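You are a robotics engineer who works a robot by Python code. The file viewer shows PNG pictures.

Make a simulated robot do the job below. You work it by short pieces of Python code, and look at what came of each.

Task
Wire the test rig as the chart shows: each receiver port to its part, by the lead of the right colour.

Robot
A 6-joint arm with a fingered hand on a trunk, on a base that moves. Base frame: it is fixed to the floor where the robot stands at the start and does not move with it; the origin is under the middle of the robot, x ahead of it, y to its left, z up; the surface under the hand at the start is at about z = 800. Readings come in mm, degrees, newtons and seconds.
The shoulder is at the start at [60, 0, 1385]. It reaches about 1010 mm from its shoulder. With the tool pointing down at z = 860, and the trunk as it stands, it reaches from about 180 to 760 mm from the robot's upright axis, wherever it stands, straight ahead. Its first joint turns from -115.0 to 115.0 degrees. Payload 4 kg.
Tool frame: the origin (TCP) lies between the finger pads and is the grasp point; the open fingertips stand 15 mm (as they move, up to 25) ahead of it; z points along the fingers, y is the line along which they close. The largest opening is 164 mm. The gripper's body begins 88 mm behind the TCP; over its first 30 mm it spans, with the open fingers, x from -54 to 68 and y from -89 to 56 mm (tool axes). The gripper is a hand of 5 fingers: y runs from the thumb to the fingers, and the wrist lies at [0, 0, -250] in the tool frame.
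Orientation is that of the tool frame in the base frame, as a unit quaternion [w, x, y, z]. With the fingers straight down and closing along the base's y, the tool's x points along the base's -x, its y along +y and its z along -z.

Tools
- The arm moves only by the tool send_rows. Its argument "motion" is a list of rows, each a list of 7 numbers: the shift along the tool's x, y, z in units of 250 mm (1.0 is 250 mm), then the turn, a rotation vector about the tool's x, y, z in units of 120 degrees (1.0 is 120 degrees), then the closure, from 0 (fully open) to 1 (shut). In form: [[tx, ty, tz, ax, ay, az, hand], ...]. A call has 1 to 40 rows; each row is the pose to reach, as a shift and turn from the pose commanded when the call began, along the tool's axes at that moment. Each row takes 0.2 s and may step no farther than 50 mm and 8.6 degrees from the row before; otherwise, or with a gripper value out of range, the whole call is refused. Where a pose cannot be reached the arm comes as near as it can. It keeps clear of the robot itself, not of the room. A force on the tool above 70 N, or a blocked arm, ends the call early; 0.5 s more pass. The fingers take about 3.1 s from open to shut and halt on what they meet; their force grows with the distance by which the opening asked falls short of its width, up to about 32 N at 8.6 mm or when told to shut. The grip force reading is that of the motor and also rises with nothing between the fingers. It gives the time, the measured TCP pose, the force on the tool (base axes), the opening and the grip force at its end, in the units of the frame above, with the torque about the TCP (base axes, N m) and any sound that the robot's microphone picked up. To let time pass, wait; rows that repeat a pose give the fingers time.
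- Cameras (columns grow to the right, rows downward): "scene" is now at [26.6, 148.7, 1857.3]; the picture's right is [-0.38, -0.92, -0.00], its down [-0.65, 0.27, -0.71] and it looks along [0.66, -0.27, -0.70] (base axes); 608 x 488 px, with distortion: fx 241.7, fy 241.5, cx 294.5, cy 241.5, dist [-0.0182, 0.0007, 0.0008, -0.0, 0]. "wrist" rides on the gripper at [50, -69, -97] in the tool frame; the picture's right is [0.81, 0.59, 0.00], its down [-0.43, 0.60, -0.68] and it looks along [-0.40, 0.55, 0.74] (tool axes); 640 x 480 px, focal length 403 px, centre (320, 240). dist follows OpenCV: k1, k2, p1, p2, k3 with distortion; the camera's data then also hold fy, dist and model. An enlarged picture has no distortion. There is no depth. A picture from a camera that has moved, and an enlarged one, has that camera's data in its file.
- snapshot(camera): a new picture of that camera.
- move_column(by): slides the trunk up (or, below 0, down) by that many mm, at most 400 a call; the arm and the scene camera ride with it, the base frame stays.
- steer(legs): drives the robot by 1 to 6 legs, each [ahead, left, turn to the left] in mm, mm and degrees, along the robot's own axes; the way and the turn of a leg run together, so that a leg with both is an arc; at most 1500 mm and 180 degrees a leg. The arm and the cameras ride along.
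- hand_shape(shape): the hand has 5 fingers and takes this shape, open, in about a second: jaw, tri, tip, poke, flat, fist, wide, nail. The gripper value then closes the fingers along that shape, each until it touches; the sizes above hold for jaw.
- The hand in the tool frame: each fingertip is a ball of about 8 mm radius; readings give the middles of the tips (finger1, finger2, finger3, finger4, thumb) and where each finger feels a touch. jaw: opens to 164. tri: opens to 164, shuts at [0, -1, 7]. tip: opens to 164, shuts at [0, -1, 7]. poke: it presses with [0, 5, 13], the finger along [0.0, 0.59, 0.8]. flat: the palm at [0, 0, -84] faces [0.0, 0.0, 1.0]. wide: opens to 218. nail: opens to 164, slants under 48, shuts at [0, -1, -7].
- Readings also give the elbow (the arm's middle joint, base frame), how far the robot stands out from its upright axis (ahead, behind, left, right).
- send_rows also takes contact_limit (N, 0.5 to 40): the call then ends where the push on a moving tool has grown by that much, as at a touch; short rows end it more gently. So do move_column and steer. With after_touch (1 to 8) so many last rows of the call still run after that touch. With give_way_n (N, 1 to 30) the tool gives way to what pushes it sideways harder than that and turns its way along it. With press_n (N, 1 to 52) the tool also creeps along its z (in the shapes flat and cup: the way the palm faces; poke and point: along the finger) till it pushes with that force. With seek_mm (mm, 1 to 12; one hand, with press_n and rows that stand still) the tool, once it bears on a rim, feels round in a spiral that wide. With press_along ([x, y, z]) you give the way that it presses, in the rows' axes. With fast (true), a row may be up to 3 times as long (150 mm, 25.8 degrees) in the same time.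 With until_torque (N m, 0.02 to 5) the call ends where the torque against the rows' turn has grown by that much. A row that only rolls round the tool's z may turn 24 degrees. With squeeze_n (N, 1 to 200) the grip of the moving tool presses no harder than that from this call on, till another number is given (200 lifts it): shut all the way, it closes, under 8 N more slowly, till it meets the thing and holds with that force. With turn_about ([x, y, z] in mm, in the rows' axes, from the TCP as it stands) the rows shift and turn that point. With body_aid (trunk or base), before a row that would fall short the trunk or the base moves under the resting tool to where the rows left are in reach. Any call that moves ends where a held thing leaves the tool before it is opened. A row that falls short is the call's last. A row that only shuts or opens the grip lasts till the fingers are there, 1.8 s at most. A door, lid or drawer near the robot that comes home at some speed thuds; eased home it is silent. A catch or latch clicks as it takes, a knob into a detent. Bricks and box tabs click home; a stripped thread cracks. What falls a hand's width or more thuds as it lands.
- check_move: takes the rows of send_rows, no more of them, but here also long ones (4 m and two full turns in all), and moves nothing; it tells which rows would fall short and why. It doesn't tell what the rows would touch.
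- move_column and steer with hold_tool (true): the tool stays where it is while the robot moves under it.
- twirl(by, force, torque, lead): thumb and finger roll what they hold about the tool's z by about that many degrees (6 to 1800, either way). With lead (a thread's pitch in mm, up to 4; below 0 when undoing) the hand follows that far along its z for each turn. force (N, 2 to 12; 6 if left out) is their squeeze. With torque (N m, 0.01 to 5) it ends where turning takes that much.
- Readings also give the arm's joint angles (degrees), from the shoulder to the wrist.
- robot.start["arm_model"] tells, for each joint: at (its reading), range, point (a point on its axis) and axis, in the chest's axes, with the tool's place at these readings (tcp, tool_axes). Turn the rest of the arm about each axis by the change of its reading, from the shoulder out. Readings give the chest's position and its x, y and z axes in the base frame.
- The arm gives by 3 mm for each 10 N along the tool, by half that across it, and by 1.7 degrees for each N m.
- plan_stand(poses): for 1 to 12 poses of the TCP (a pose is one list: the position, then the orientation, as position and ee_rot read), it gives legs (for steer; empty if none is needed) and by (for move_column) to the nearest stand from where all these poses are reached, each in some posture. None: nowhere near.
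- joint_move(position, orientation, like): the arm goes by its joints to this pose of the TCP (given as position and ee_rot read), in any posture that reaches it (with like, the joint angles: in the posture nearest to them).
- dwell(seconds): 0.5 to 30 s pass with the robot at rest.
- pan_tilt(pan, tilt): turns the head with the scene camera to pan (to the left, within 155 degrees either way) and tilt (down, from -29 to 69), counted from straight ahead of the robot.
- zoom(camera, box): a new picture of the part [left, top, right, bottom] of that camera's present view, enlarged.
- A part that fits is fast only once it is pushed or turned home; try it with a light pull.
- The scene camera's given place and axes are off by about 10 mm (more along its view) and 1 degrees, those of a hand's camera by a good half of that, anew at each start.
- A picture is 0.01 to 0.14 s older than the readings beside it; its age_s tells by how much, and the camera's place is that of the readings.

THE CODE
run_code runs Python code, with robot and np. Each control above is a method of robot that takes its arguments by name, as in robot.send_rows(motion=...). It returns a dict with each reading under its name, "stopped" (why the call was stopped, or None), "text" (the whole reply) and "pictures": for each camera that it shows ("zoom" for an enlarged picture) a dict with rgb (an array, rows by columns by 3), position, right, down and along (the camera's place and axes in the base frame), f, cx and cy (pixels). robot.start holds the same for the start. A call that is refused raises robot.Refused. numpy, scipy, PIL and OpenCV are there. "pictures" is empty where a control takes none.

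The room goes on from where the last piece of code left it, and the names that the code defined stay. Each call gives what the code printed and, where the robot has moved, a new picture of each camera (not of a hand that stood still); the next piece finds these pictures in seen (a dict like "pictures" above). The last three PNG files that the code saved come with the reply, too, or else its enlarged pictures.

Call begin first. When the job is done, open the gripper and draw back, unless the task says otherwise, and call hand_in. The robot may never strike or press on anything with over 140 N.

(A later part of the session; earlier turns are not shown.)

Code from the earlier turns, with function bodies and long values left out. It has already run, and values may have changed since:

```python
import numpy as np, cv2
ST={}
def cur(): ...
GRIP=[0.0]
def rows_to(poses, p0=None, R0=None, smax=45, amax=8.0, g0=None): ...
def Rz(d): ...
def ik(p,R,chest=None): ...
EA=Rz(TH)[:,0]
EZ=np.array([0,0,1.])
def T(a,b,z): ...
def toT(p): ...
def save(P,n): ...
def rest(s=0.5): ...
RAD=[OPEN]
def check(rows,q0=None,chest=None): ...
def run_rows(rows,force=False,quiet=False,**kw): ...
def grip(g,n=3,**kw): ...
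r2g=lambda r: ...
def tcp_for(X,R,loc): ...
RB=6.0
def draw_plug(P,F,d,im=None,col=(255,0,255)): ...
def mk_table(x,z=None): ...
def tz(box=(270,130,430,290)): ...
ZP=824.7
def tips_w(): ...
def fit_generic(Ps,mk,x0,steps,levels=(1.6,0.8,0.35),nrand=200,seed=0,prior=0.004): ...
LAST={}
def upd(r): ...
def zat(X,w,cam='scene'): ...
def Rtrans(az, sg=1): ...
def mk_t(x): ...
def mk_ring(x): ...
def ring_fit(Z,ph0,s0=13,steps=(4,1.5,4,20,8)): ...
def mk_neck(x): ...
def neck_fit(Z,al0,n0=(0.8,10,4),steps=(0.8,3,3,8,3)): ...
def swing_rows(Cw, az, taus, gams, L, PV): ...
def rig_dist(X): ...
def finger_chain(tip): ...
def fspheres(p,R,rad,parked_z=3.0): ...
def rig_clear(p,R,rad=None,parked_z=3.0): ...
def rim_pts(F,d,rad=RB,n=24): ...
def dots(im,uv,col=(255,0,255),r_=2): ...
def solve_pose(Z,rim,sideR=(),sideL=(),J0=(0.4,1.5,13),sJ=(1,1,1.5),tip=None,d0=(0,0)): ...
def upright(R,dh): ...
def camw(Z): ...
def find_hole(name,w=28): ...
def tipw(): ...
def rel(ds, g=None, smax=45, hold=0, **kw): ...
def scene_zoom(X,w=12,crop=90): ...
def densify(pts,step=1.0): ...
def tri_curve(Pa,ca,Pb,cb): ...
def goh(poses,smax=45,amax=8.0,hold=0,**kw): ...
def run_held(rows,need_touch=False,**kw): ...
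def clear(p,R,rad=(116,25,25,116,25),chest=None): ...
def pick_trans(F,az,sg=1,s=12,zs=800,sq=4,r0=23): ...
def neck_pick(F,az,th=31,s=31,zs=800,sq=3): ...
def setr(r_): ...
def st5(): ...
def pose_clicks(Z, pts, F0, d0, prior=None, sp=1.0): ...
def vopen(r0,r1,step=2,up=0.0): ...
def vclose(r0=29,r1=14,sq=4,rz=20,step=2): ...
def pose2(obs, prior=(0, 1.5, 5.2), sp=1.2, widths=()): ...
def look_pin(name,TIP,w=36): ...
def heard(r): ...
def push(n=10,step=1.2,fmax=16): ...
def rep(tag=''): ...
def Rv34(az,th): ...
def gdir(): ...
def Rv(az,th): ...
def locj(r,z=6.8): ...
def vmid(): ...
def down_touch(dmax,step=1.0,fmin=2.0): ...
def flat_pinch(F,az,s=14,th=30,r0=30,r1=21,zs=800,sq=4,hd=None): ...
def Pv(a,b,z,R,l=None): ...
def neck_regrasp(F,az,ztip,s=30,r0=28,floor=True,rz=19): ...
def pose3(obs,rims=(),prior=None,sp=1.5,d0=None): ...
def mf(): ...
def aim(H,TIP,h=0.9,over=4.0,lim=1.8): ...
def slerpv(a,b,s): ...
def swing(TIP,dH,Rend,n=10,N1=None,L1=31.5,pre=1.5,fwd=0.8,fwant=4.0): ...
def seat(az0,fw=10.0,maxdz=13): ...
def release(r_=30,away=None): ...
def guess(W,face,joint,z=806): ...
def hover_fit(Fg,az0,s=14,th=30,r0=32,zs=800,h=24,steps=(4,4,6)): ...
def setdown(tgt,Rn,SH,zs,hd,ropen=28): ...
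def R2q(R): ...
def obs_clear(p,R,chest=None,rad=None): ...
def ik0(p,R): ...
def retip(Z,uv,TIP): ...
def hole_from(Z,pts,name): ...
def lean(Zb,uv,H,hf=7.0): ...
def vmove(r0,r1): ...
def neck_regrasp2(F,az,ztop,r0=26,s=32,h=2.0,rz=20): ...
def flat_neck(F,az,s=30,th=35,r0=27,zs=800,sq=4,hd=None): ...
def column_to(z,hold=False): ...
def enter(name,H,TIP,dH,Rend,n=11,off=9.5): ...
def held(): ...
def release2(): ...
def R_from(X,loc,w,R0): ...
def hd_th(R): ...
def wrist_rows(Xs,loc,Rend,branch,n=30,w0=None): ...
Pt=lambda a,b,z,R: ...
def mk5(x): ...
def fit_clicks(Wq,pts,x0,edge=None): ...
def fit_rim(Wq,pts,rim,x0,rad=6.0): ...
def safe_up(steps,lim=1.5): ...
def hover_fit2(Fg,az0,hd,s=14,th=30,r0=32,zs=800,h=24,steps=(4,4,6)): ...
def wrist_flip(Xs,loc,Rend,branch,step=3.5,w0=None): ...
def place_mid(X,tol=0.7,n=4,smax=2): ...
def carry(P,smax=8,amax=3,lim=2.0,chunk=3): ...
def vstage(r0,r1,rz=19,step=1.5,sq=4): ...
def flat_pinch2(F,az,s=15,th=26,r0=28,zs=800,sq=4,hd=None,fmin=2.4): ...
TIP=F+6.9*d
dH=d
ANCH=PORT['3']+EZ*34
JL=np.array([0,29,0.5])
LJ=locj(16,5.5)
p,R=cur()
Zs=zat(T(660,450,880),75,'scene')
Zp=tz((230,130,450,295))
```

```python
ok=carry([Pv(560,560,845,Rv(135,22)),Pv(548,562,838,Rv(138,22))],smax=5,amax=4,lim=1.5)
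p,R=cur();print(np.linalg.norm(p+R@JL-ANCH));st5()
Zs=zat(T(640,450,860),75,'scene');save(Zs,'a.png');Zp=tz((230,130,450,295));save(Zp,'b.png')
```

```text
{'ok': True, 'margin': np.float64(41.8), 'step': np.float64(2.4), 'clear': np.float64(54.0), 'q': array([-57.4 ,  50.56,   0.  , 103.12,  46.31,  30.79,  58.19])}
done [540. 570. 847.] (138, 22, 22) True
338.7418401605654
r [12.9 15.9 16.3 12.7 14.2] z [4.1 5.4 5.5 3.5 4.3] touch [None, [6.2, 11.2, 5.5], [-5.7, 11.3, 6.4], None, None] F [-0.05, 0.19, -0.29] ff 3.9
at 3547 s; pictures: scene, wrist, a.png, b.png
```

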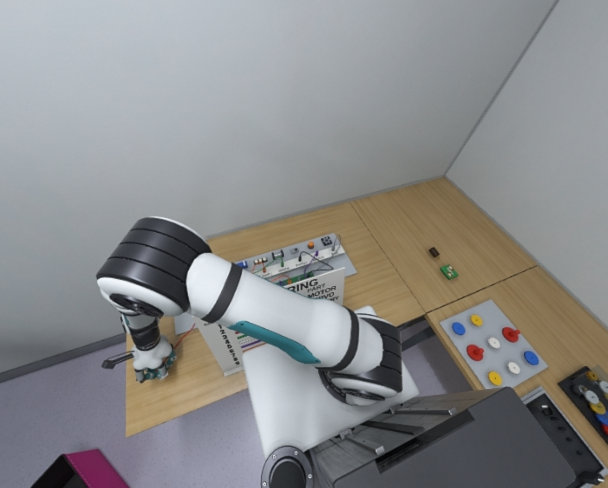

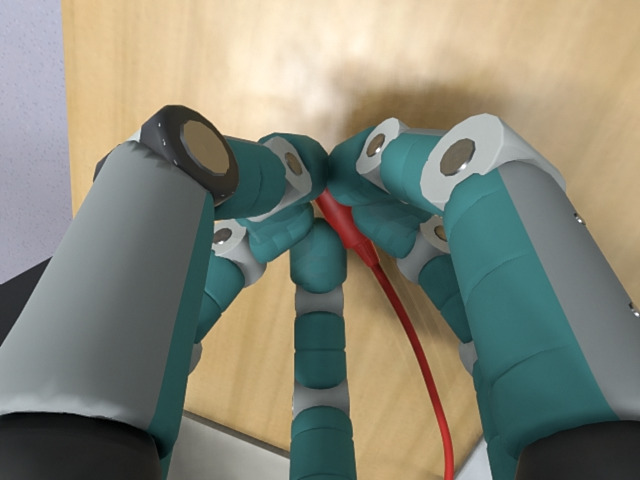

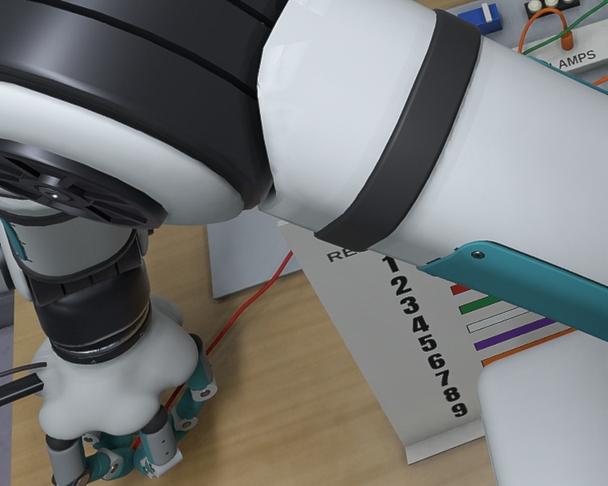

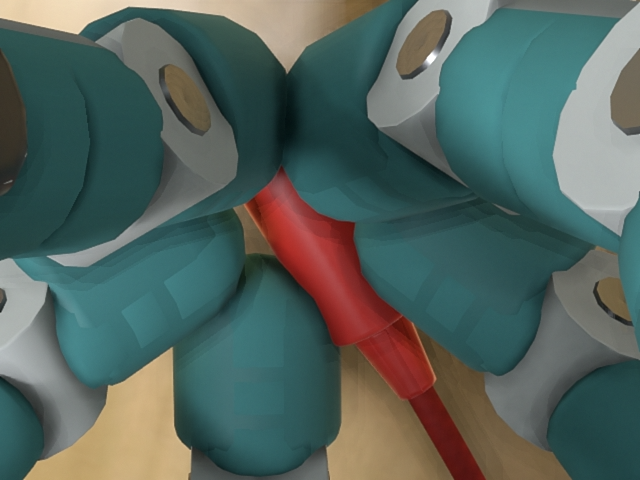

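```python
P=[Pv(552,552,832,Rv(100,16)),Pv(570,525,830,Rv(72,12))]
print(ST['joint angles'],[q.round(0) for q in ik(*P[-1][:2])])
ok=carry(P,smax=5,amax=3,lim=1.6)
p,R=cur();print(np.linalg.norm(p+R@JL-ANCH),ST['joint angles']);st5()
Zs=zat(T(640,450,860),75,'scene');save(Zs,'a.png')
```

```text
[-57.6, 50.6, 0.0, 102.8, 46.0, 31.1, 58.7] [array([-62.,  47.,   0., 112.,  13.,  10., 157.]), array([ -62.,   47.,    0.,  112., -167.,  -10.,  -23.])]
{'ok': True, 'margin': np.float64(15.0), 'step': np.float64(7.2), 'clear': np.float64(37.5), 'q': array([-61.55,  46.71,   0.  , 111.8 ,  13.01,   9.78, 156.97])}
done [572. 536. 840.] (72, 12, 12) True
297.9893301001029 [-61.7, 46.3, 0.0, 112.2, 14.2, 9.6, 155.8]
r [12.9 15.9 16.3 12.7 14.2] z [4.1 5.4 5.5 3.5 4.3] touch [None, [6.6, 10.0, 6.7], [-6.5, 11.2, 6.5], None, None] F [0.3, -0.54, -0.12] ff 3.8
at 3558 s; pictures: scene, wrist, a.png
```

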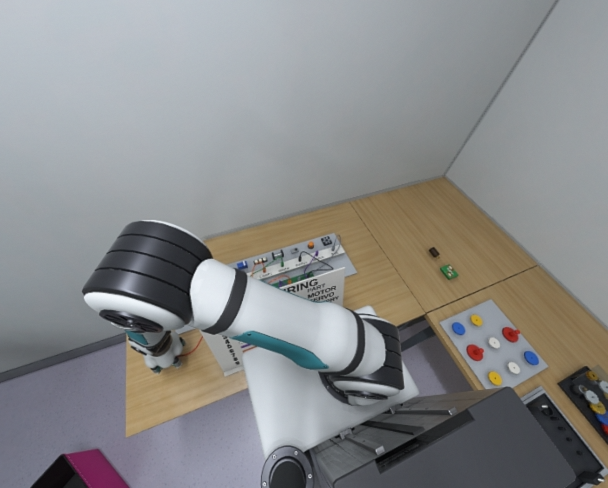

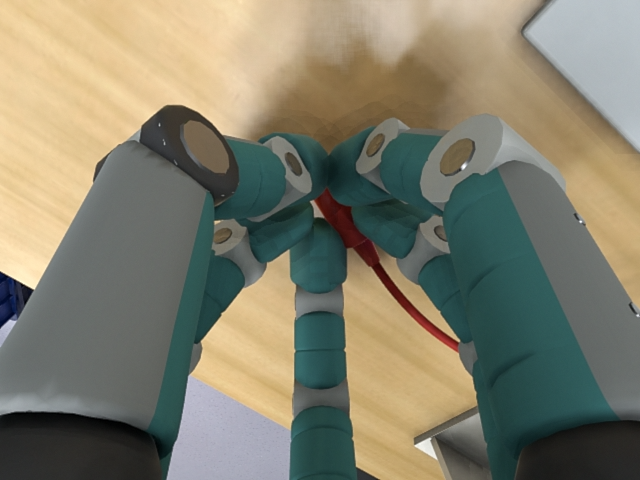

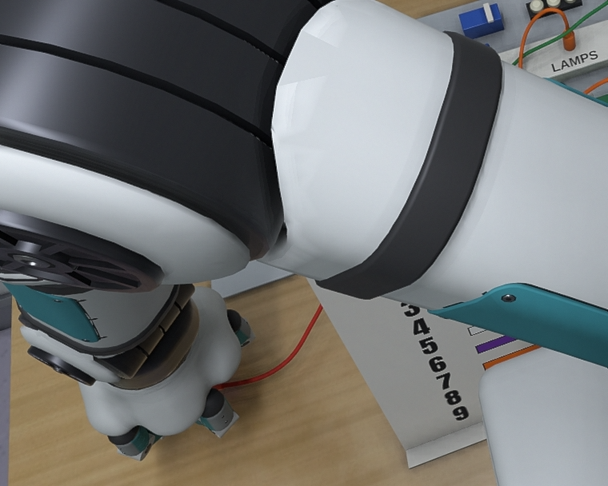

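```python
st5();print(toT(cur()[0]),hd_th(cur()[1]))
S=robot.snapshot(camera='scene')['pictures']['scene']
W=robot.snapshot(camera='wrist')['pictures']['wrist']
save(W,'w.png')
Z=zat(T(660,440,830),130,'scene');save(Z,'a.png')
rows=wrist_flip([T(650,535,860),T(715,505,872),T(736,486,868)],LJ,Rv(9,22),1);print(check(rows))
```

```text
r [12.9 15.9 16.3 12.7 14.2] z [4.1 5.4 5.5 3.5 4.3] touch [None, [6.6, 10.0, 6.7], [-6.5, 11.2, 6.5], None, None] F [0.3, -0.54, -0.12] ff 3.8
[571.78 535.77 840.2 ] (72, 12, 12)
wrist [ 14.  10. 156.] -> [128. -19.  90.] 35 max step 5.1
{'ok': True, 'margin': np.float64(18.0), 'step': np.float64(6.0), 'clear': np.float64(21.2), 'q': array([-51.28,  46.39,   0.  , 105.05, 128.25, -18.64,  90.42])}
at 3561 s; pictures: w.png, a.png
```

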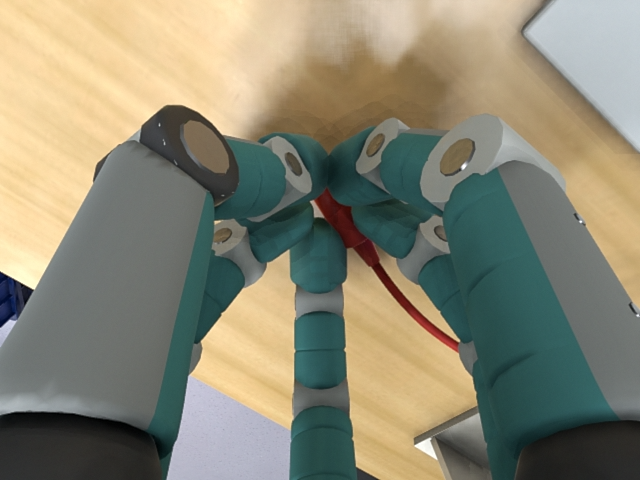

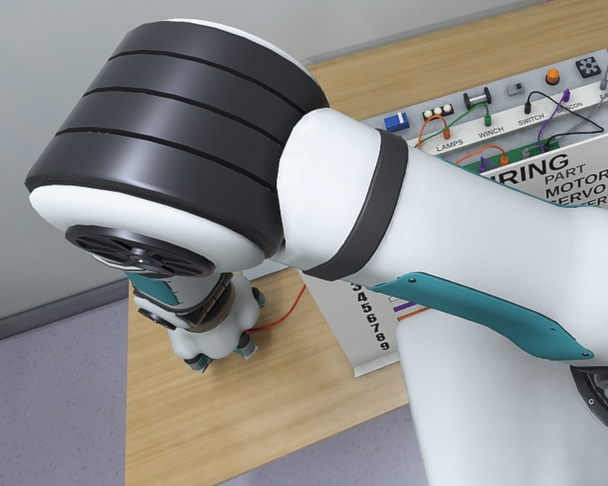

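```python
ROWS=rows
for i in range(0,20,5):
    seg=ROWS[i:i+5];seg=rows_to([seg[0]])+seg[1:]
    run_held(seg+[seg[-1]]*2);print(toT(cur()[0]).round(0),hd_th(cur()[1]),toT(mf()).round(1),held())
    if np.linalg.norm(mf())>2: break
Z=zat(T(680,440,830),130,'scene');save(Z,'a.png')
```

```text
[598. 537. 848.] (62, 16, 16) [-0.1  0.4  0.2] True
[627. 539. 858.] (53, 19, 20) [ 0.2 -0.  -0.3] True
[649. 541. 867.] (47, 24, 24) [ 0.2 -0.1  0.1] True
[677. 532. 874.] (38, 25, 25) [ 0.5 -0.3 -0.2] True
at 3570 s; pictures: scene, wrist, a.png
```

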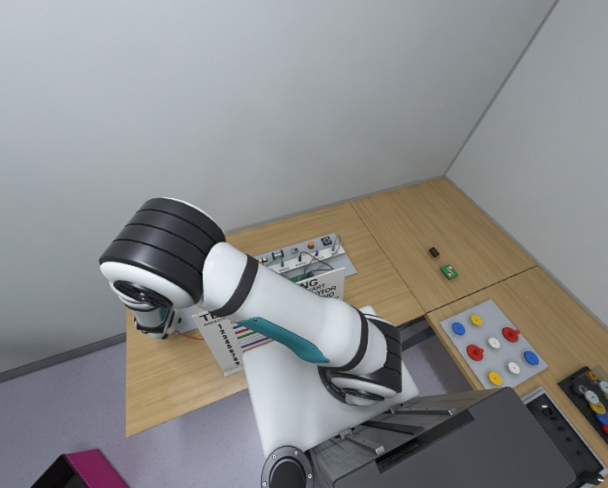

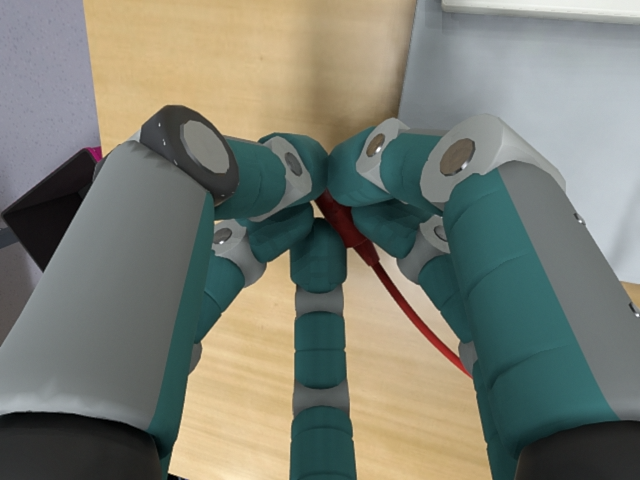

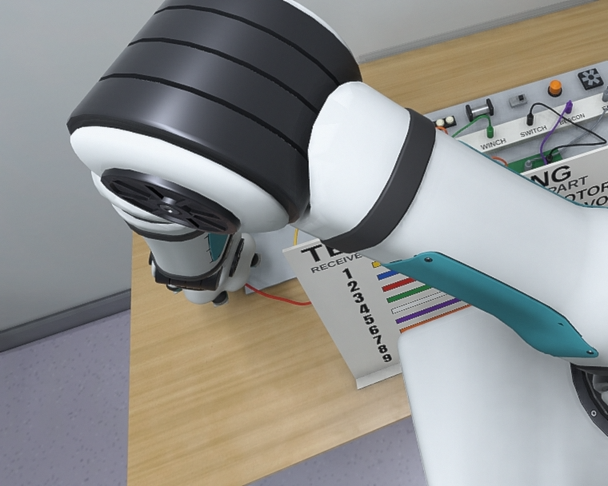

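```python
for i in range(20,35,5):
    seg=ROWS[i:i+5];seg=rows_to([seg[0]])+seg[1:]
    run_held(seg+[seg[-1]]*2);print(toT(cur()[0]).round(0),hd_th(cur()[1]),toT(mf()).round(1),held())
    if np.linalg.norm(mf())>2: break
Z=zat(T(680,440,830),130,'scene');save(Z,'a.png')
Zp=tz((230,130,450,295));save(Zp,'b.png');st5()
```

```text
[701. 521. 878.] (29, 26, 26) [ 0.3  0.1 -0.2] True
[725. 507. 883.] (19, 25, 25) [ 0.2 -0.3 -0.1] True
[744. 486. 877.] (9, 22, 22) [-0.4 -0.4 -0. ] True
r [12.9 15.9 16.3 12.7 14.2] z [4.1 5.4 5.5 3.5 4.3] touch [None, [6.6, 11.7, 5.7], [-6.4, 10.6, 5.9], None, None] F [-0.51, -0.26, -0.02] ff 4.6
at 3577 s; pictures: scene, wrist, a.png, b.png
```

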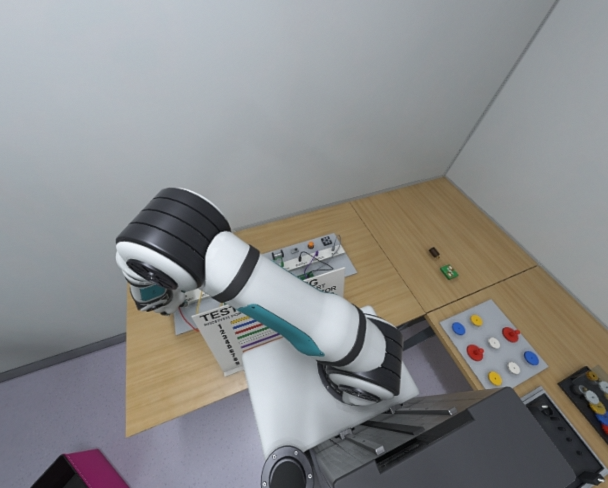

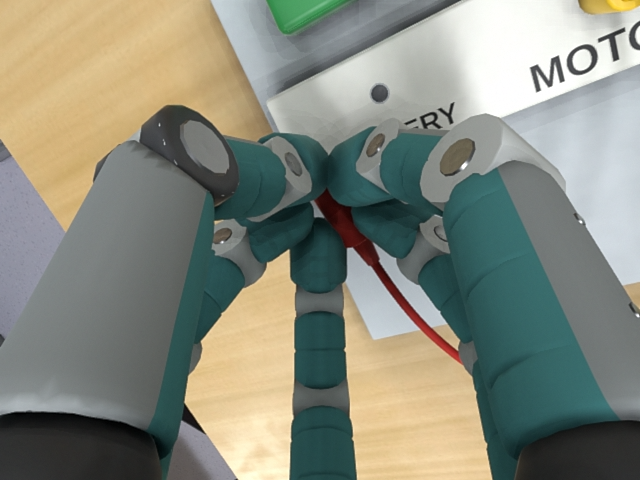

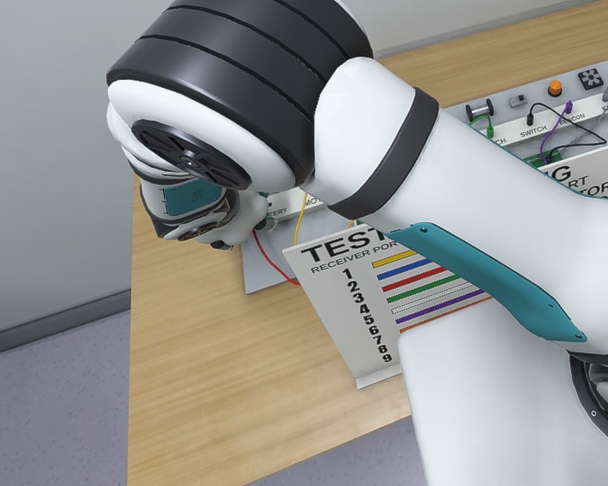

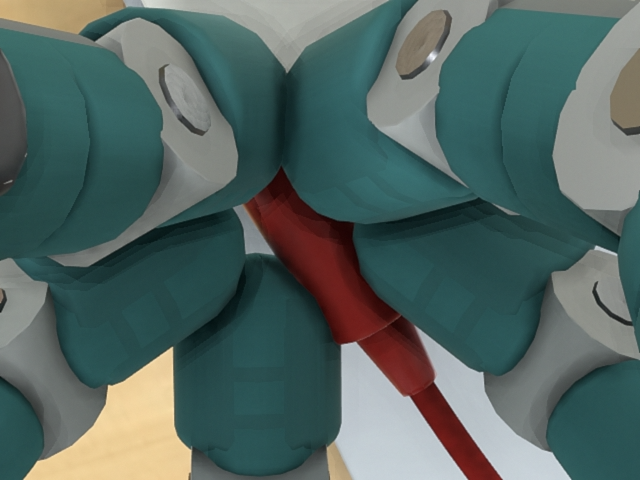

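```python
Fh,dh,res=pose_clicks(Zp,[(-24,(372,326)),(-34,(421,391))],[0,0,12],-gdir()*0.9+[0,0,.4],prior=[0,11,5.8],sp=0.7)
SH=Fh-24*dh;print(Fh,dh,res,SH)
p,R=cur();print('shoulder world',toT(p+R@SH),'dir',toT(R@dh)-toT(np.zeros(3)))
for th in (20,22,24,26):
    Rn=Rv(9,th);print(th,(Rn@dh).round(2))
```

```text
[-1.53 -3.09 12.14] [-0.09 -0.91  0.41] 0.13617959685623213 [ 0.52 18.67  2.22]
shoulder world [727.98 483.01 867.72] dir [ 0.97  0.24 -0.05]
20 [ 0.99 -0.11 -0.08]
22 [ 0.99 -0.11 -0.04]
24 [ 0.99 -0.12 -0.01]
26 [ 0.99 -0.12  0.03]
at 3577 s; pictures: none, as the robot has not moved
```

```python
Rn=Rv(9,23.5)
F,az,sc=setdown(T(739.5,485,ZP+6),Rn,SH,ZP,9,28)
```

```text
down 5.0 [747.98 485.91 833.76]
r [12.9 15.8 15.9 12.6 14.2] z [4.1 4.2 3.7 2.9 4.9] touch [None, [7.2, 9.0, 6.3], [-7.0, 10.5, 5.7], None, None] F [-2.3, -0.1, 3.6] ff 3.5
None
r [27.4 29.  29.7 28.4 28.1] z [5.2 7.3 6.8 6.6 6.1] touch [None, [12.0, 26.1, 16.0], [-13.0, 26.5, 15.0], None, None] F [-0.33, 0.5, 5.79] ff 0.0
fit [758.09 494.01 830.7 ] 23.5 0.48 [746.14 484.22 833.  ]
at 3588 s; pictures: scene, wrist, a.png
```

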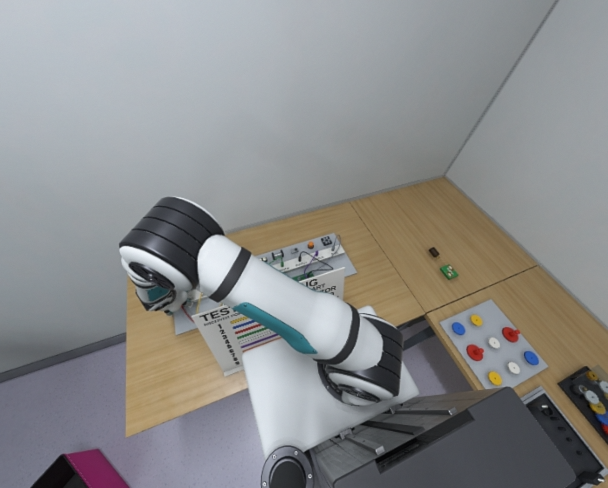

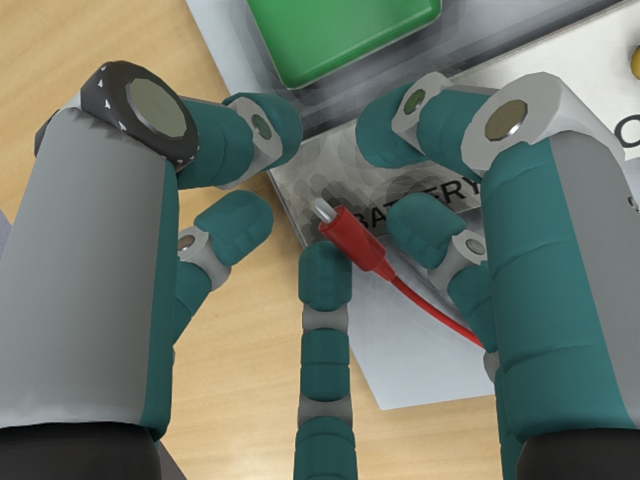

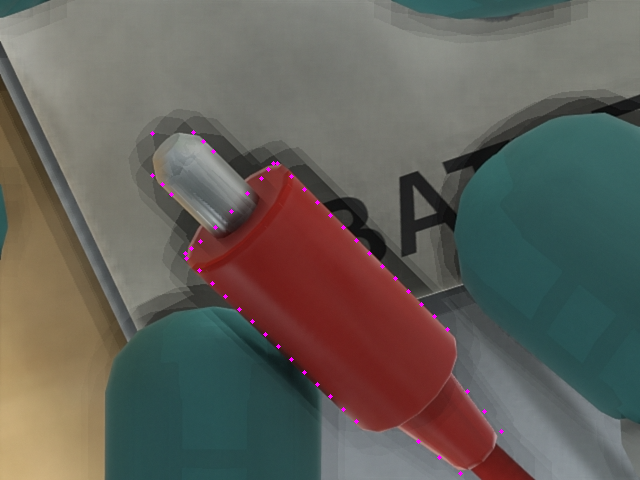

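```python
rel([EZ*3],hold=1);st5()
d=Rz(az)@EA
Rn=Rv(22,28.5);setr(28)
X=F-30*d;X[2]=836
rows=rows_to([(tcp_for(X,Rn,locj(28)),Rn,None)],smax=4,amax=3);print(check(rows))
run_rows(rows+[rows[-1]]*2);rest();st5();print(vmid());print(tips_w())
Wq2=camw(tz((260,140,420,260)));f=toT(F)
x3,sc=fit_generic([Wq2],mk5,[f[0],f[1],f[2],az,0],(2,3,2,5,8),nrand=400,prior=0.002);F,d=mk5(x3);print(x3,sc,toT(F-32*d));save(draw_plug(Wq2,F,d),'a.png')
```

```text
r [27.4 29.2 28.7 28.4 28.1] z [5.2 8.  7.1 6.6 6.1] touch [None, None, [-13.1, 24.5, 16.2], None, None] F [-0.3, 0.5, 0.8] ff 0.0
{'ok': True, 'margin': np.float64(37.3), 'step': np.float64(10.3), 'clear': np.float64(27.5), 'q': array([-50.82,  48.75,   0.  , 109.7 ,  73.37, -13.85, 132.93])}
r [27.4 26.8 27.5 28.4 28.1] z [5.2 7.  7.1 6.6 6.1] touch None F [-0.36, -0.44, 0.06] ff 0.1
[732.15 483.75 836.31]
[[765.99 468.78 852.54]
 [738.19 468.93 836.45]
 [726.1  498.56 836.17]
 [746.92 518.45 851.28]
 [772.51 499.95 861.09]]
[755.01 499.87 833.7   28.23   0.92] 0.36285697202137707 [726.82 484.74 833.19]
at 3591 s; pictures: scene, wrist, a.png
```

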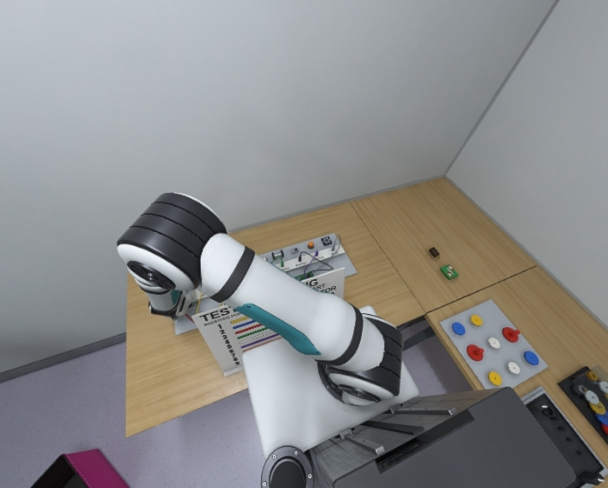

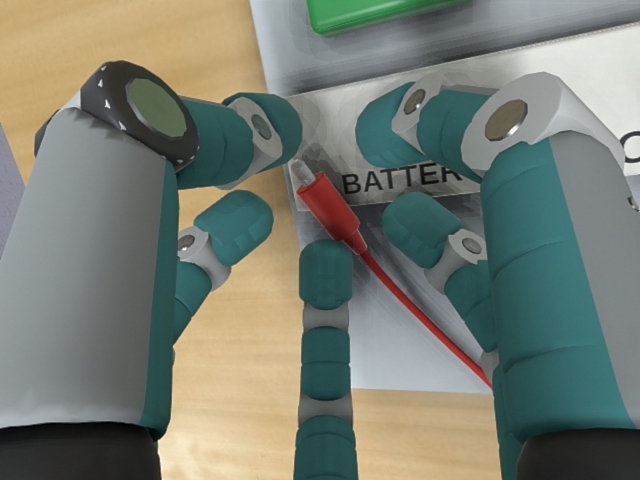

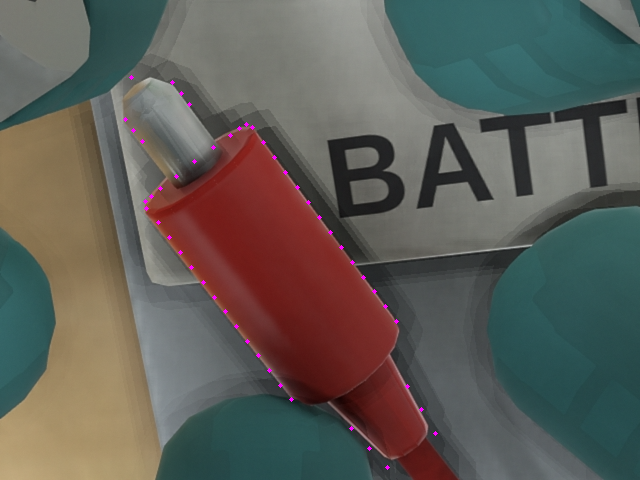

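```python
Wq2=camw(tz((260,140,420,260)))
x3,sc=fit_generic([Wq2],mk5,list(x3),(2,3,2,5,8),nrand=400,prior=0.002);F,d=mk5(x3);print(x3,sc,toT(F-32*d));
x4,sc4=fit_generic([Wq2],lambda x:mk_table(x,ZP+RB),[x3[0],x3[1],x3[3]],(3,3,6),nrand=400,prior=0.002);F4,d4=mk_table(x4,ZP+RB);print(x4,sc4,toT(F4-32*d4))
save(draw_plug(Wq2,F,d),'a.png');save(draw_plug(Wq2,F4,d4),'b.png')
```

```text
[754.93 499.99 833.8   28.83   0.83] 0.5011859057728132 [726.9  484.56 833.33]
[754.52 501.12  29.12] 0.4868773261049301 [726.57 485.55 830.7 ]
at 3591 s; pictures: a.png, b.png
```

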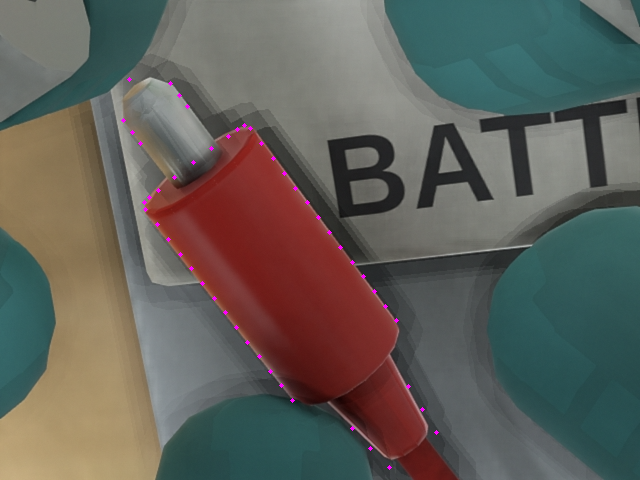

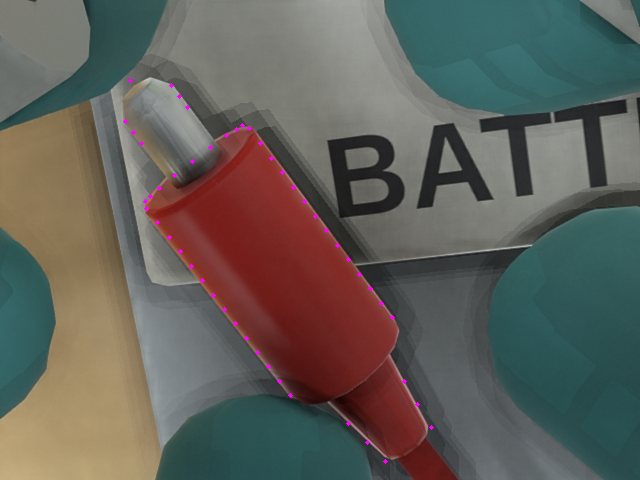

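```python
Rn=Rv(26,28.5)
rows=rows_to([(tcp_for(T(727.3,485.2,836),Rn,locj(28)),Rn,None)],smax=3,amax=2);run_rows(rows+[rows[-1]]*2)
place_mid([727.3,485.2,827]);print(tips_w())
Wq=tz((260,140,420,260));save(Wq,'a.png')
if not LAST.get('touch'):
    vstage(28,19)
    Wq=tz((260,140,420,260));save(Wq,'b.png')
```

```text
force [-2.  -1.5  5.9]
mid [727.38 484.22 828.68] want [727.3 485.2 827. ] [None, [17.0, 17.1, 13.5], None, None, None]
[[762.19 471.99 843.3 ]
 [734.68 469.7  830.13]
 [720.09 498.74 827.23]
 [739.52 520.13 842.15]
 [766.48 503.57 851.76]]
at 3595 s; pictures: scene, wrist, a.png
```

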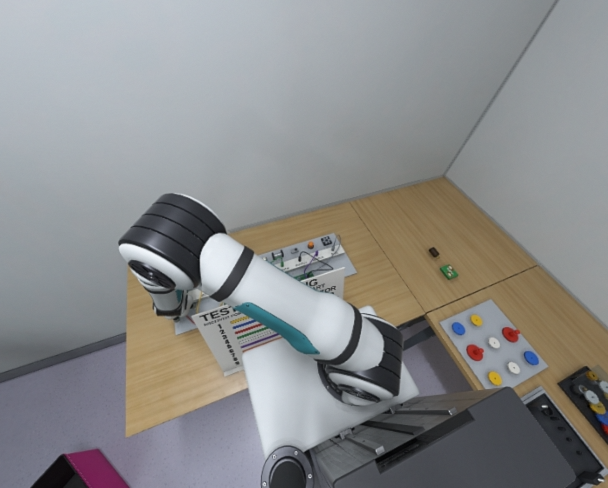

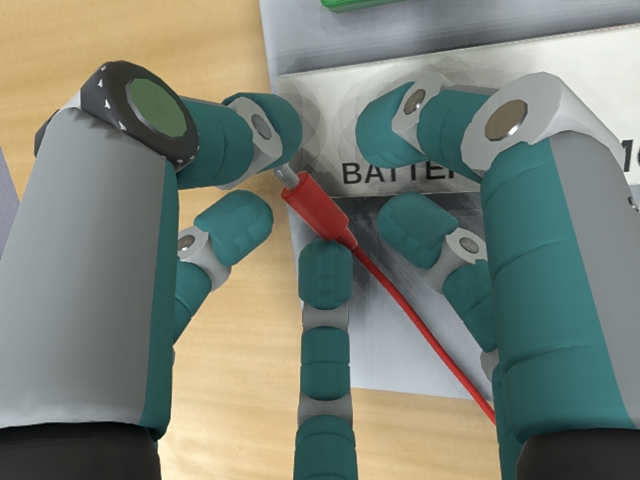

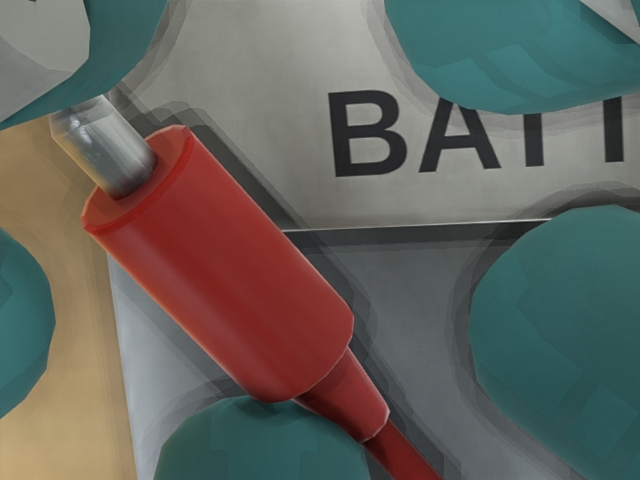

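```python
Wq2=camw(tz((250,140,410,260)))
x3,sc=fit_generic([Wq2],mk5,[751,505,831,38,0],(3,3,2,6,8),nrand=600,prior=0.002);F,d=mk5(x3);print(x3,sc,toT(F-32*d));
x4,sc4=fit_generic([Wq2],lambda x:mk_table(x,ZP+RB),[x3[0],x3[1],x3[3]],(3,3,6),nrand=400,prior=0.002);F4,d4=mk_table(x4,ZP+RB);print(x4,sc4,toT(F4-32*d4))
save(draw_plug(Wq2,F,d),'a.png');save(draw_plug(Wq2,F4,d4),'b.png');print(LAST['text'] if 'text' in LAST else LAST)
```

```text
[750.02 505.96 831.76  36.55   6.2 ] 0.4774381631665207 [724.47 487.02 828.3 ]
[749.59 506.1   38.81] 0.4682425902673467 [724.66 486.04 830.7 ]
t: 3594.6
position: [866.8, 200.2, 843.9]
ee_rot: [-0.18, 0.718, -0.652, 0.163]
wrist_force: [-2.4, -0.7, 5.9]
torque: [-0.12, 0.09, -0.03]
finger_gap: 40.0
finger_force: 0.1
shape: jaw
fingertips: [[26.1, -8.5, 5.2], [16.1, 20.4, 4.7], [-16.4, 22.1, 7.1], [-27.1, -8.6, 6.6], [-0.4, -28.1, 6.1]]
touch: [-, [17.0, 17.1, 13.5], -, -, -]
joint angles: [-50.5, 49.6, 0.0, 109.7, 64.5, -12.4, 138.0]
elbow: [596.2, 99.4, 1430.0]
joints allow a turn about the tool's z of: [30.0, -310.0]
trunk travel left (down, up): [-759.0, 231.0]
robot x, y, heading: [282.4, -31.6, -20.7]
stands out: [523.0, 323.0, 481.0, 308.0]
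chest position: [283.7, -27.1, 1231.8]
chest axes: [[0.9368, -0.3499, -0.0006], [0.3499, 0.9368, -0.0021], [0.0013, 0.0018, 1.0]]
head pan, tilt: [-20.1, 54.9]
at 3595 s; pictures: a.png, b.png
```

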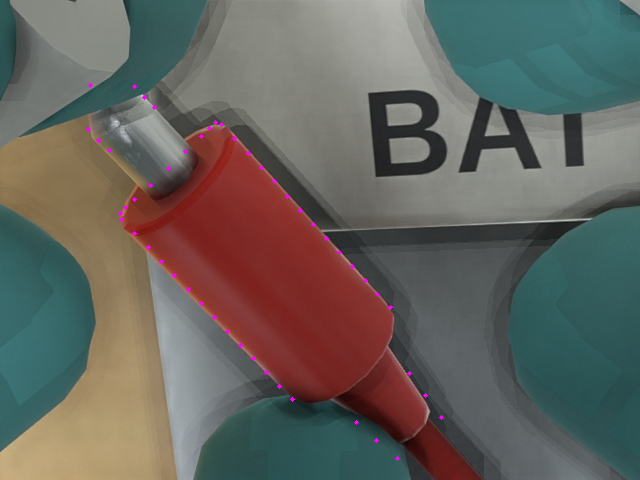

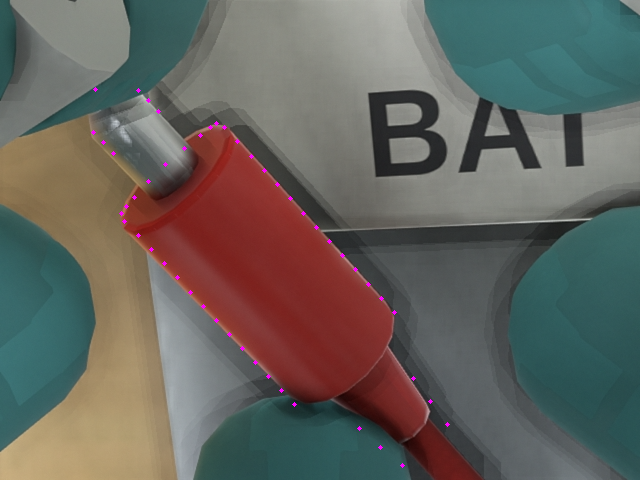

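```python
m0=np.array([727.3,485.2,827.]);m1=np.array([724.4,487.0,826.8])
rows=[]
rs=[26.5,25,23.5,22,20.5,19]
for i,r_ in enumerate(rs,1):
    m=m0+(m1-m0)*min(1,i/2);Rn=Rv(26+9*i/6,28.5)
    rows.append((tcp_for(T(*m),Rn,locj(r_)),Rn,r2g(r_)))
p19=rows[-1][0]
for r_ in [17.5,16,15,14]:
    w=Rn@(locj(19)-locj(r_));w[2]=0
    rows.append((p19+w,Rn,r2g(r_)))
r=run_rows(rows+[rows[-1]]*2,squeeze_n=4);GRIP[0]=r2g(14);setr(14);st5();print(vmid())
Wq=tz((260,140,420,260));save(Wq,'a.png')
```

```text
r [14.3 15.9 14.4 11.9 16.1] z [4.1 4.7 4.6 3.8 5.3] touch [None, [3.6, 11.3, 4.4], [-4.0, 8.4, 6.0], None, [-0.2, -14.2, 12.5]] F [0.68, 0.7, 2.12] ff 4.0
[725.35 487.21 829.98]
at 3597 s; pictures: scene, wrist, a.png
```

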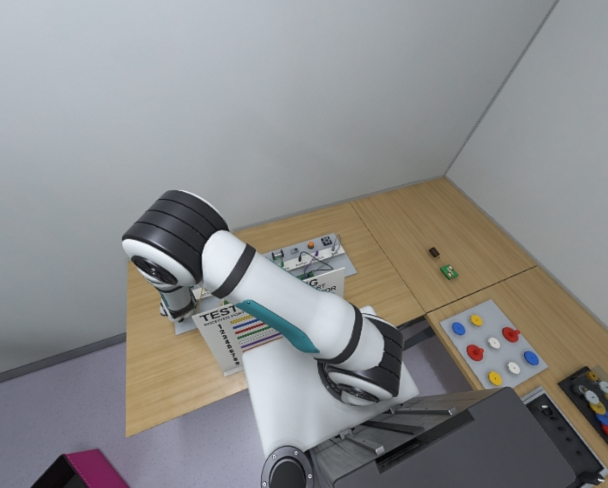

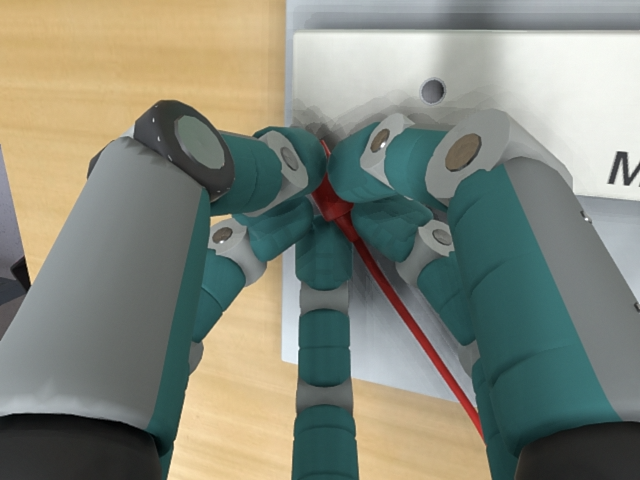

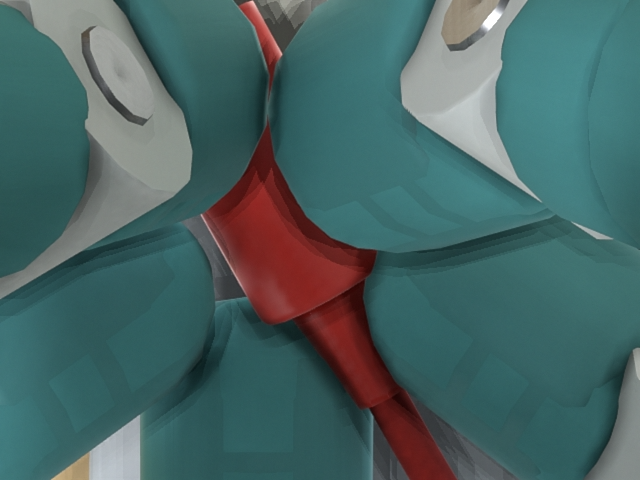

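```python
rel([EZ*3,EZ*8],hold=1);st5()
Wq=tz((260,140,420,260));save(Wq,'a.png')
grip(1.0,n=4,squeeze_n=4);st5()
Wq=tz((260,140,420,260));save(Wq,'b.png')
```

```text
r [14.3 15.9 14.4 11.9 16.1] z [4.1 4.7 4.6 3.8 5.3] touch [None, [5.5, 9.5, 5.0], [-3.8, 8.2, 6.1], None, [0.6, -15.6, 13.1]] F [-0.3, -0.6, 1.1] ff 4.3
r [14.3 15.9 14.4 11.9 16.1] z [4.1 4.7 4.6 3.8 5.3] touch [None, [5.9, 11.0, 6.3], [-3.9, 8.1, 5.6], None, [0.0, -14.9, 12.7]] F [0.05, 0.12, -0.23] ff 3.6
at 3599 s; pictures: scene, wrist, a.png, b.png
```

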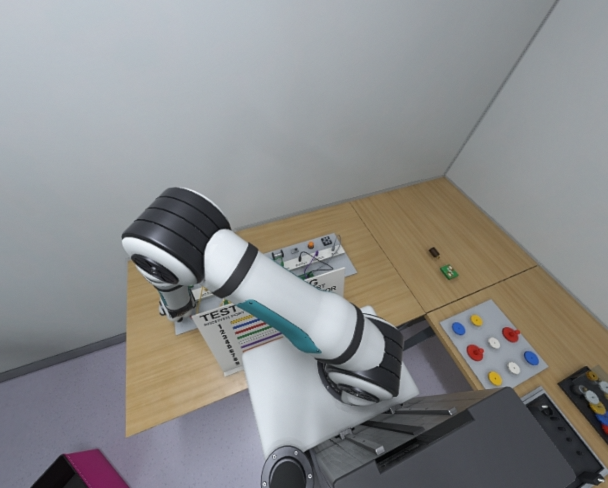

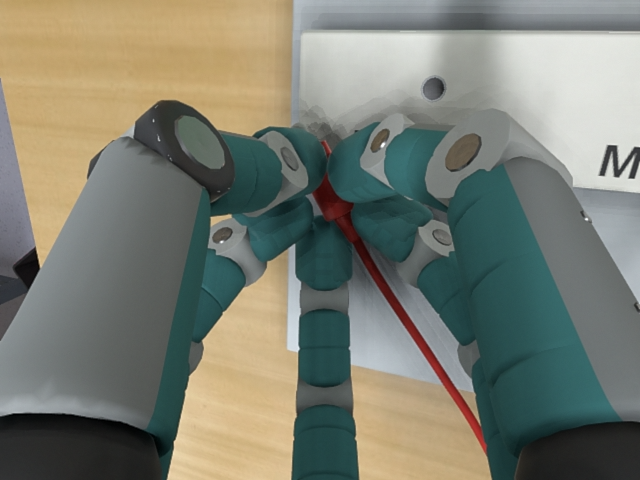

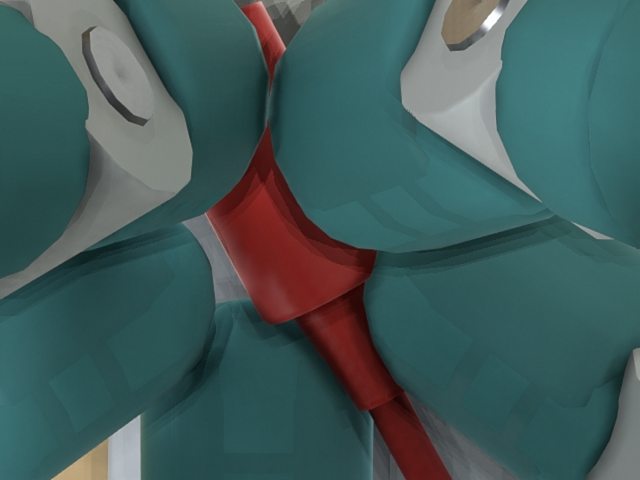

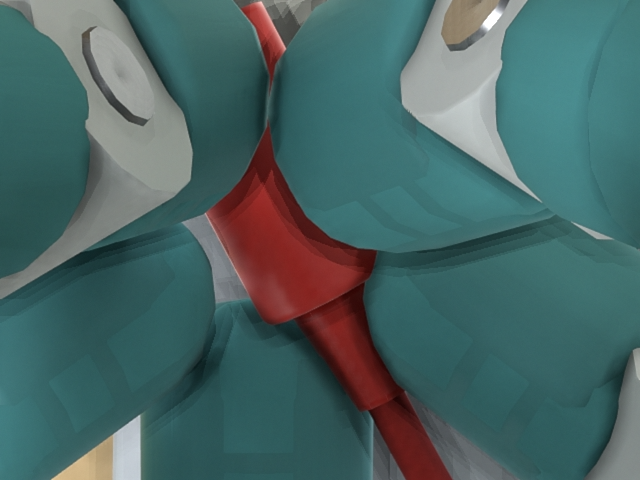

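```python
rel([EZ*8,EZ*15,EZ*22],hold=1);st5()
Wq=tz((260,140,420,260));save(Wq,'a.png')
grip(1.0,n=5,squeeze_n=5.5);st5()
Wq=tz((260,100,420,260));save(Wq,'b.png')
```

```text
r [14.3 15.9 14.4 11.9 16.1] z [4.1 4.7 4.6 3.8 5.3] touch [None, [4.7, 10.1, 6.6], [-4.2, 7.3, 6.2], None, [0.5, -15.2, 12.9]] F [0.0, 0.1, -0.7] ff 4.5
r [11.9 16.8 15.  11.6 15. ] z [3.7 4.4 5.6 2.9 4.7] touch [None, [4.0, 10.1, 7.4], [-5.2, 9.2, 6.2], None, [-0.4, -14.4, 14.6]] F [-0.19, -0.01, -0.1] ff 3.5
at 3602 s; pictures: scene, wrist, a.png, b.png
```

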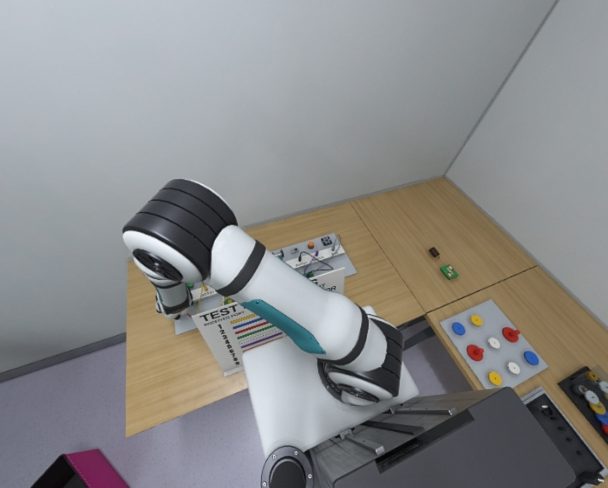

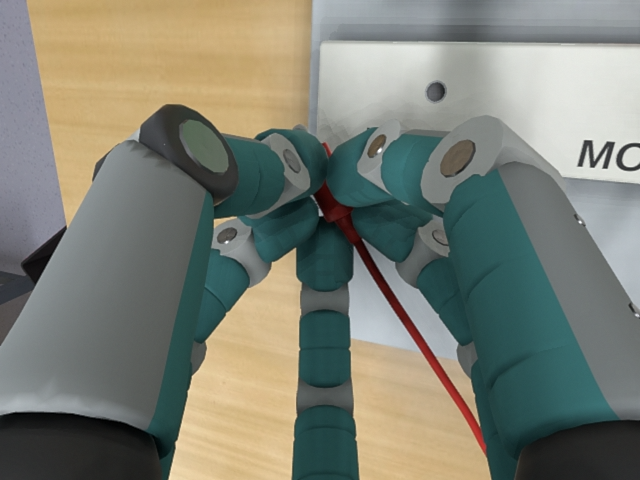

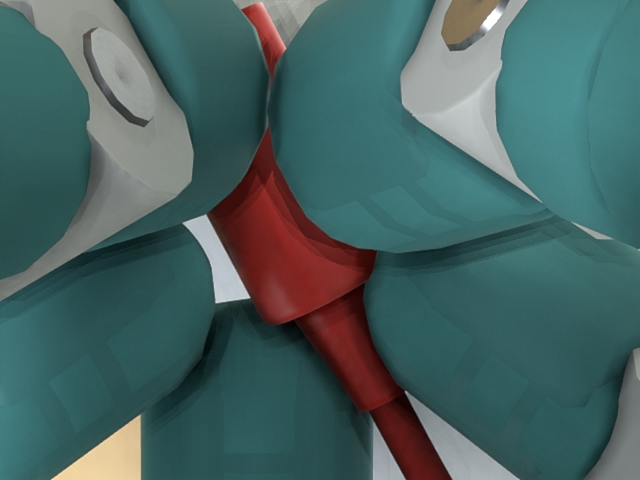

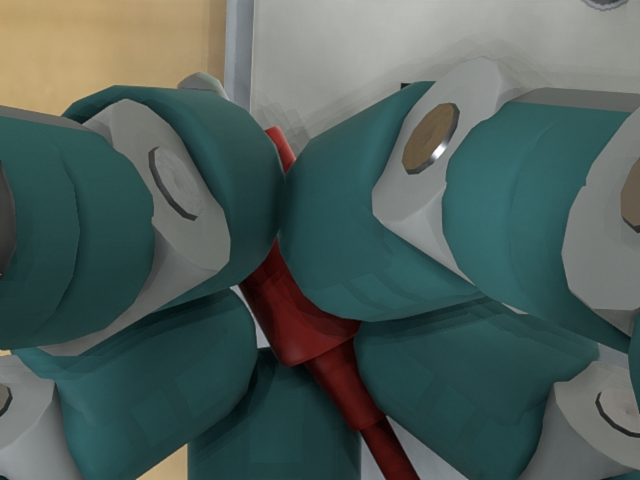

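```python
print('old dH',dH,'TIP',TIP)
out=pose3([(Wq,6.9,(203,95)),(Wq,-34,(372,422))],prior=[0,9.5,6.5]);print(out)
```

```text
old dH [ 0.04 -0.77  0.63] TIP [  1.49 -20.53  28.17]
F [  2.83 -12.21  17.72] d [ 0.06 -0.89  0.46] tilt 62.9 tip [  3.27 -18.34  20.87] J [ 0.64 17.97  2.22] res 0.74
(array([  2.83, -12.21,  17.72]), array([ 0.06, -0.89,  0.46]))
at 3602 s; pictures: none, as the robot has not moved
```

```python
F1,d1=pose3([(Wq,6.9,(203,95)),(Wq,-34,(372,422)),(Wq,-24,(321,337))],prior=[0,9.5,6.5])
TIP1=F1+6.9*d1
print(toT(cur()[0]+cur()[1]@TIP1))
for hd in (0,10,20):
  for th in (0,6,12):
    Rn=Rv(hd,th);pp=tcp_for(T(732,488,820.5),Rn,TIP1)
    q=ik(pp,Rn);print(hd,th,[np.round(x,0) for x in q], clear(pp,Rn,RAD[0]))
```

```text
F [  1.48 -11.13  21.19] d [ 0.   -0.78  0.62] tilt 51.6 tip [  1.49 -16.54  25.47] J [ 1.43 15.52  0.07] res 2.68
[753.34 506.71 855.6 ]
0 0 [array([ -47.,   53.,    0.,   93.,    0.,   34., -133.]), array([ -47.,   53.,    0.,   93., -180.,  -34.,   47.])] 104.04877498130566
0 6 [array([ -50.,   52.,    0.,   97.,  -10.,   27., -122.]), array([-50.,  52.,   0.,  97., 170., -27.,  58.])] 86.27593841313
0 12 [array([ -52.,   51.,    0.,  100.,  -25.,   23., -105.]), array([-52.,  51.,   0., 100., 155., -23.,  75.])] 67.48740483852829
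10 0 [array([ -47.,   53.,    0.,   94.,    0.,   33., -143.]), array([ -47.,   53.,    0.,   94., -180.,  -33.,   37.])] 103.40174522434512
10 6 [array([ -49.,   51.,    0.,   98.,   -9.,   26., -133.]), array([-49.,  51.,   0.,  98., 171., -26.,  47.])] 83.36913146441222
10 12 [array([ -51.,   50.,    0.,  102.,  -24.,   20., -117.]), array([-51.,  50.,   0., 102., 156., -20.,  63.])] 61.93263792634306
20 0 [array([ -47.,   53.,    0.,   94.,    0.,   33., -153.]), array([ -47.,   53.,    0.,   94., -180.,  -33.,   27.])] 103.08140937359639
20 6 [array([ -48.,   51.,    0.,   99.,   -7.,   25., -146.]), array([-48.,  51.,   0.,  99., 173., -25.,  34.])] 81.73858882552517
20 12 [array([ -50.,   49.,    0.,  104.,  -21.,   17., -131.]), array([-50.,  49.,   0., 104., 159., -17.,  49.])] 58.76686692590465
at 3602 s; pictures: none, as the robot has not moved
```

```python
TIPm=np.array([2.4,-17.5,23.0])
grip(1.0,n=2,squeeze_n=5)
Rn=Rv(10,10)
rows=wrist_flip([T(738,494,856),T(730,488,850)],TIPm,Rn,1);c=check(rows);print(c)
if c['ok']:
    run_held(rows+[rows[-1]]*2);st5();print(toT(cur()[0]+cur()[1]@TIPm))
    Wq=tz((260,100,420,260));save(Wq,'b.png')
```

```text
wrist [ 42. -10. 151.] -> [164. -24.  55.] 35 max step 1.6
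{'ok': False, 'margin': np.float64(0.3), 'step': np.float64(3.5), 'clear': np.float64(16.5), 'q': array([-50.68,  46.74,   0.  , 102.74, 163.68, -23.61,  55.29])}
at 3602 s; pictures: scene, wrist
```

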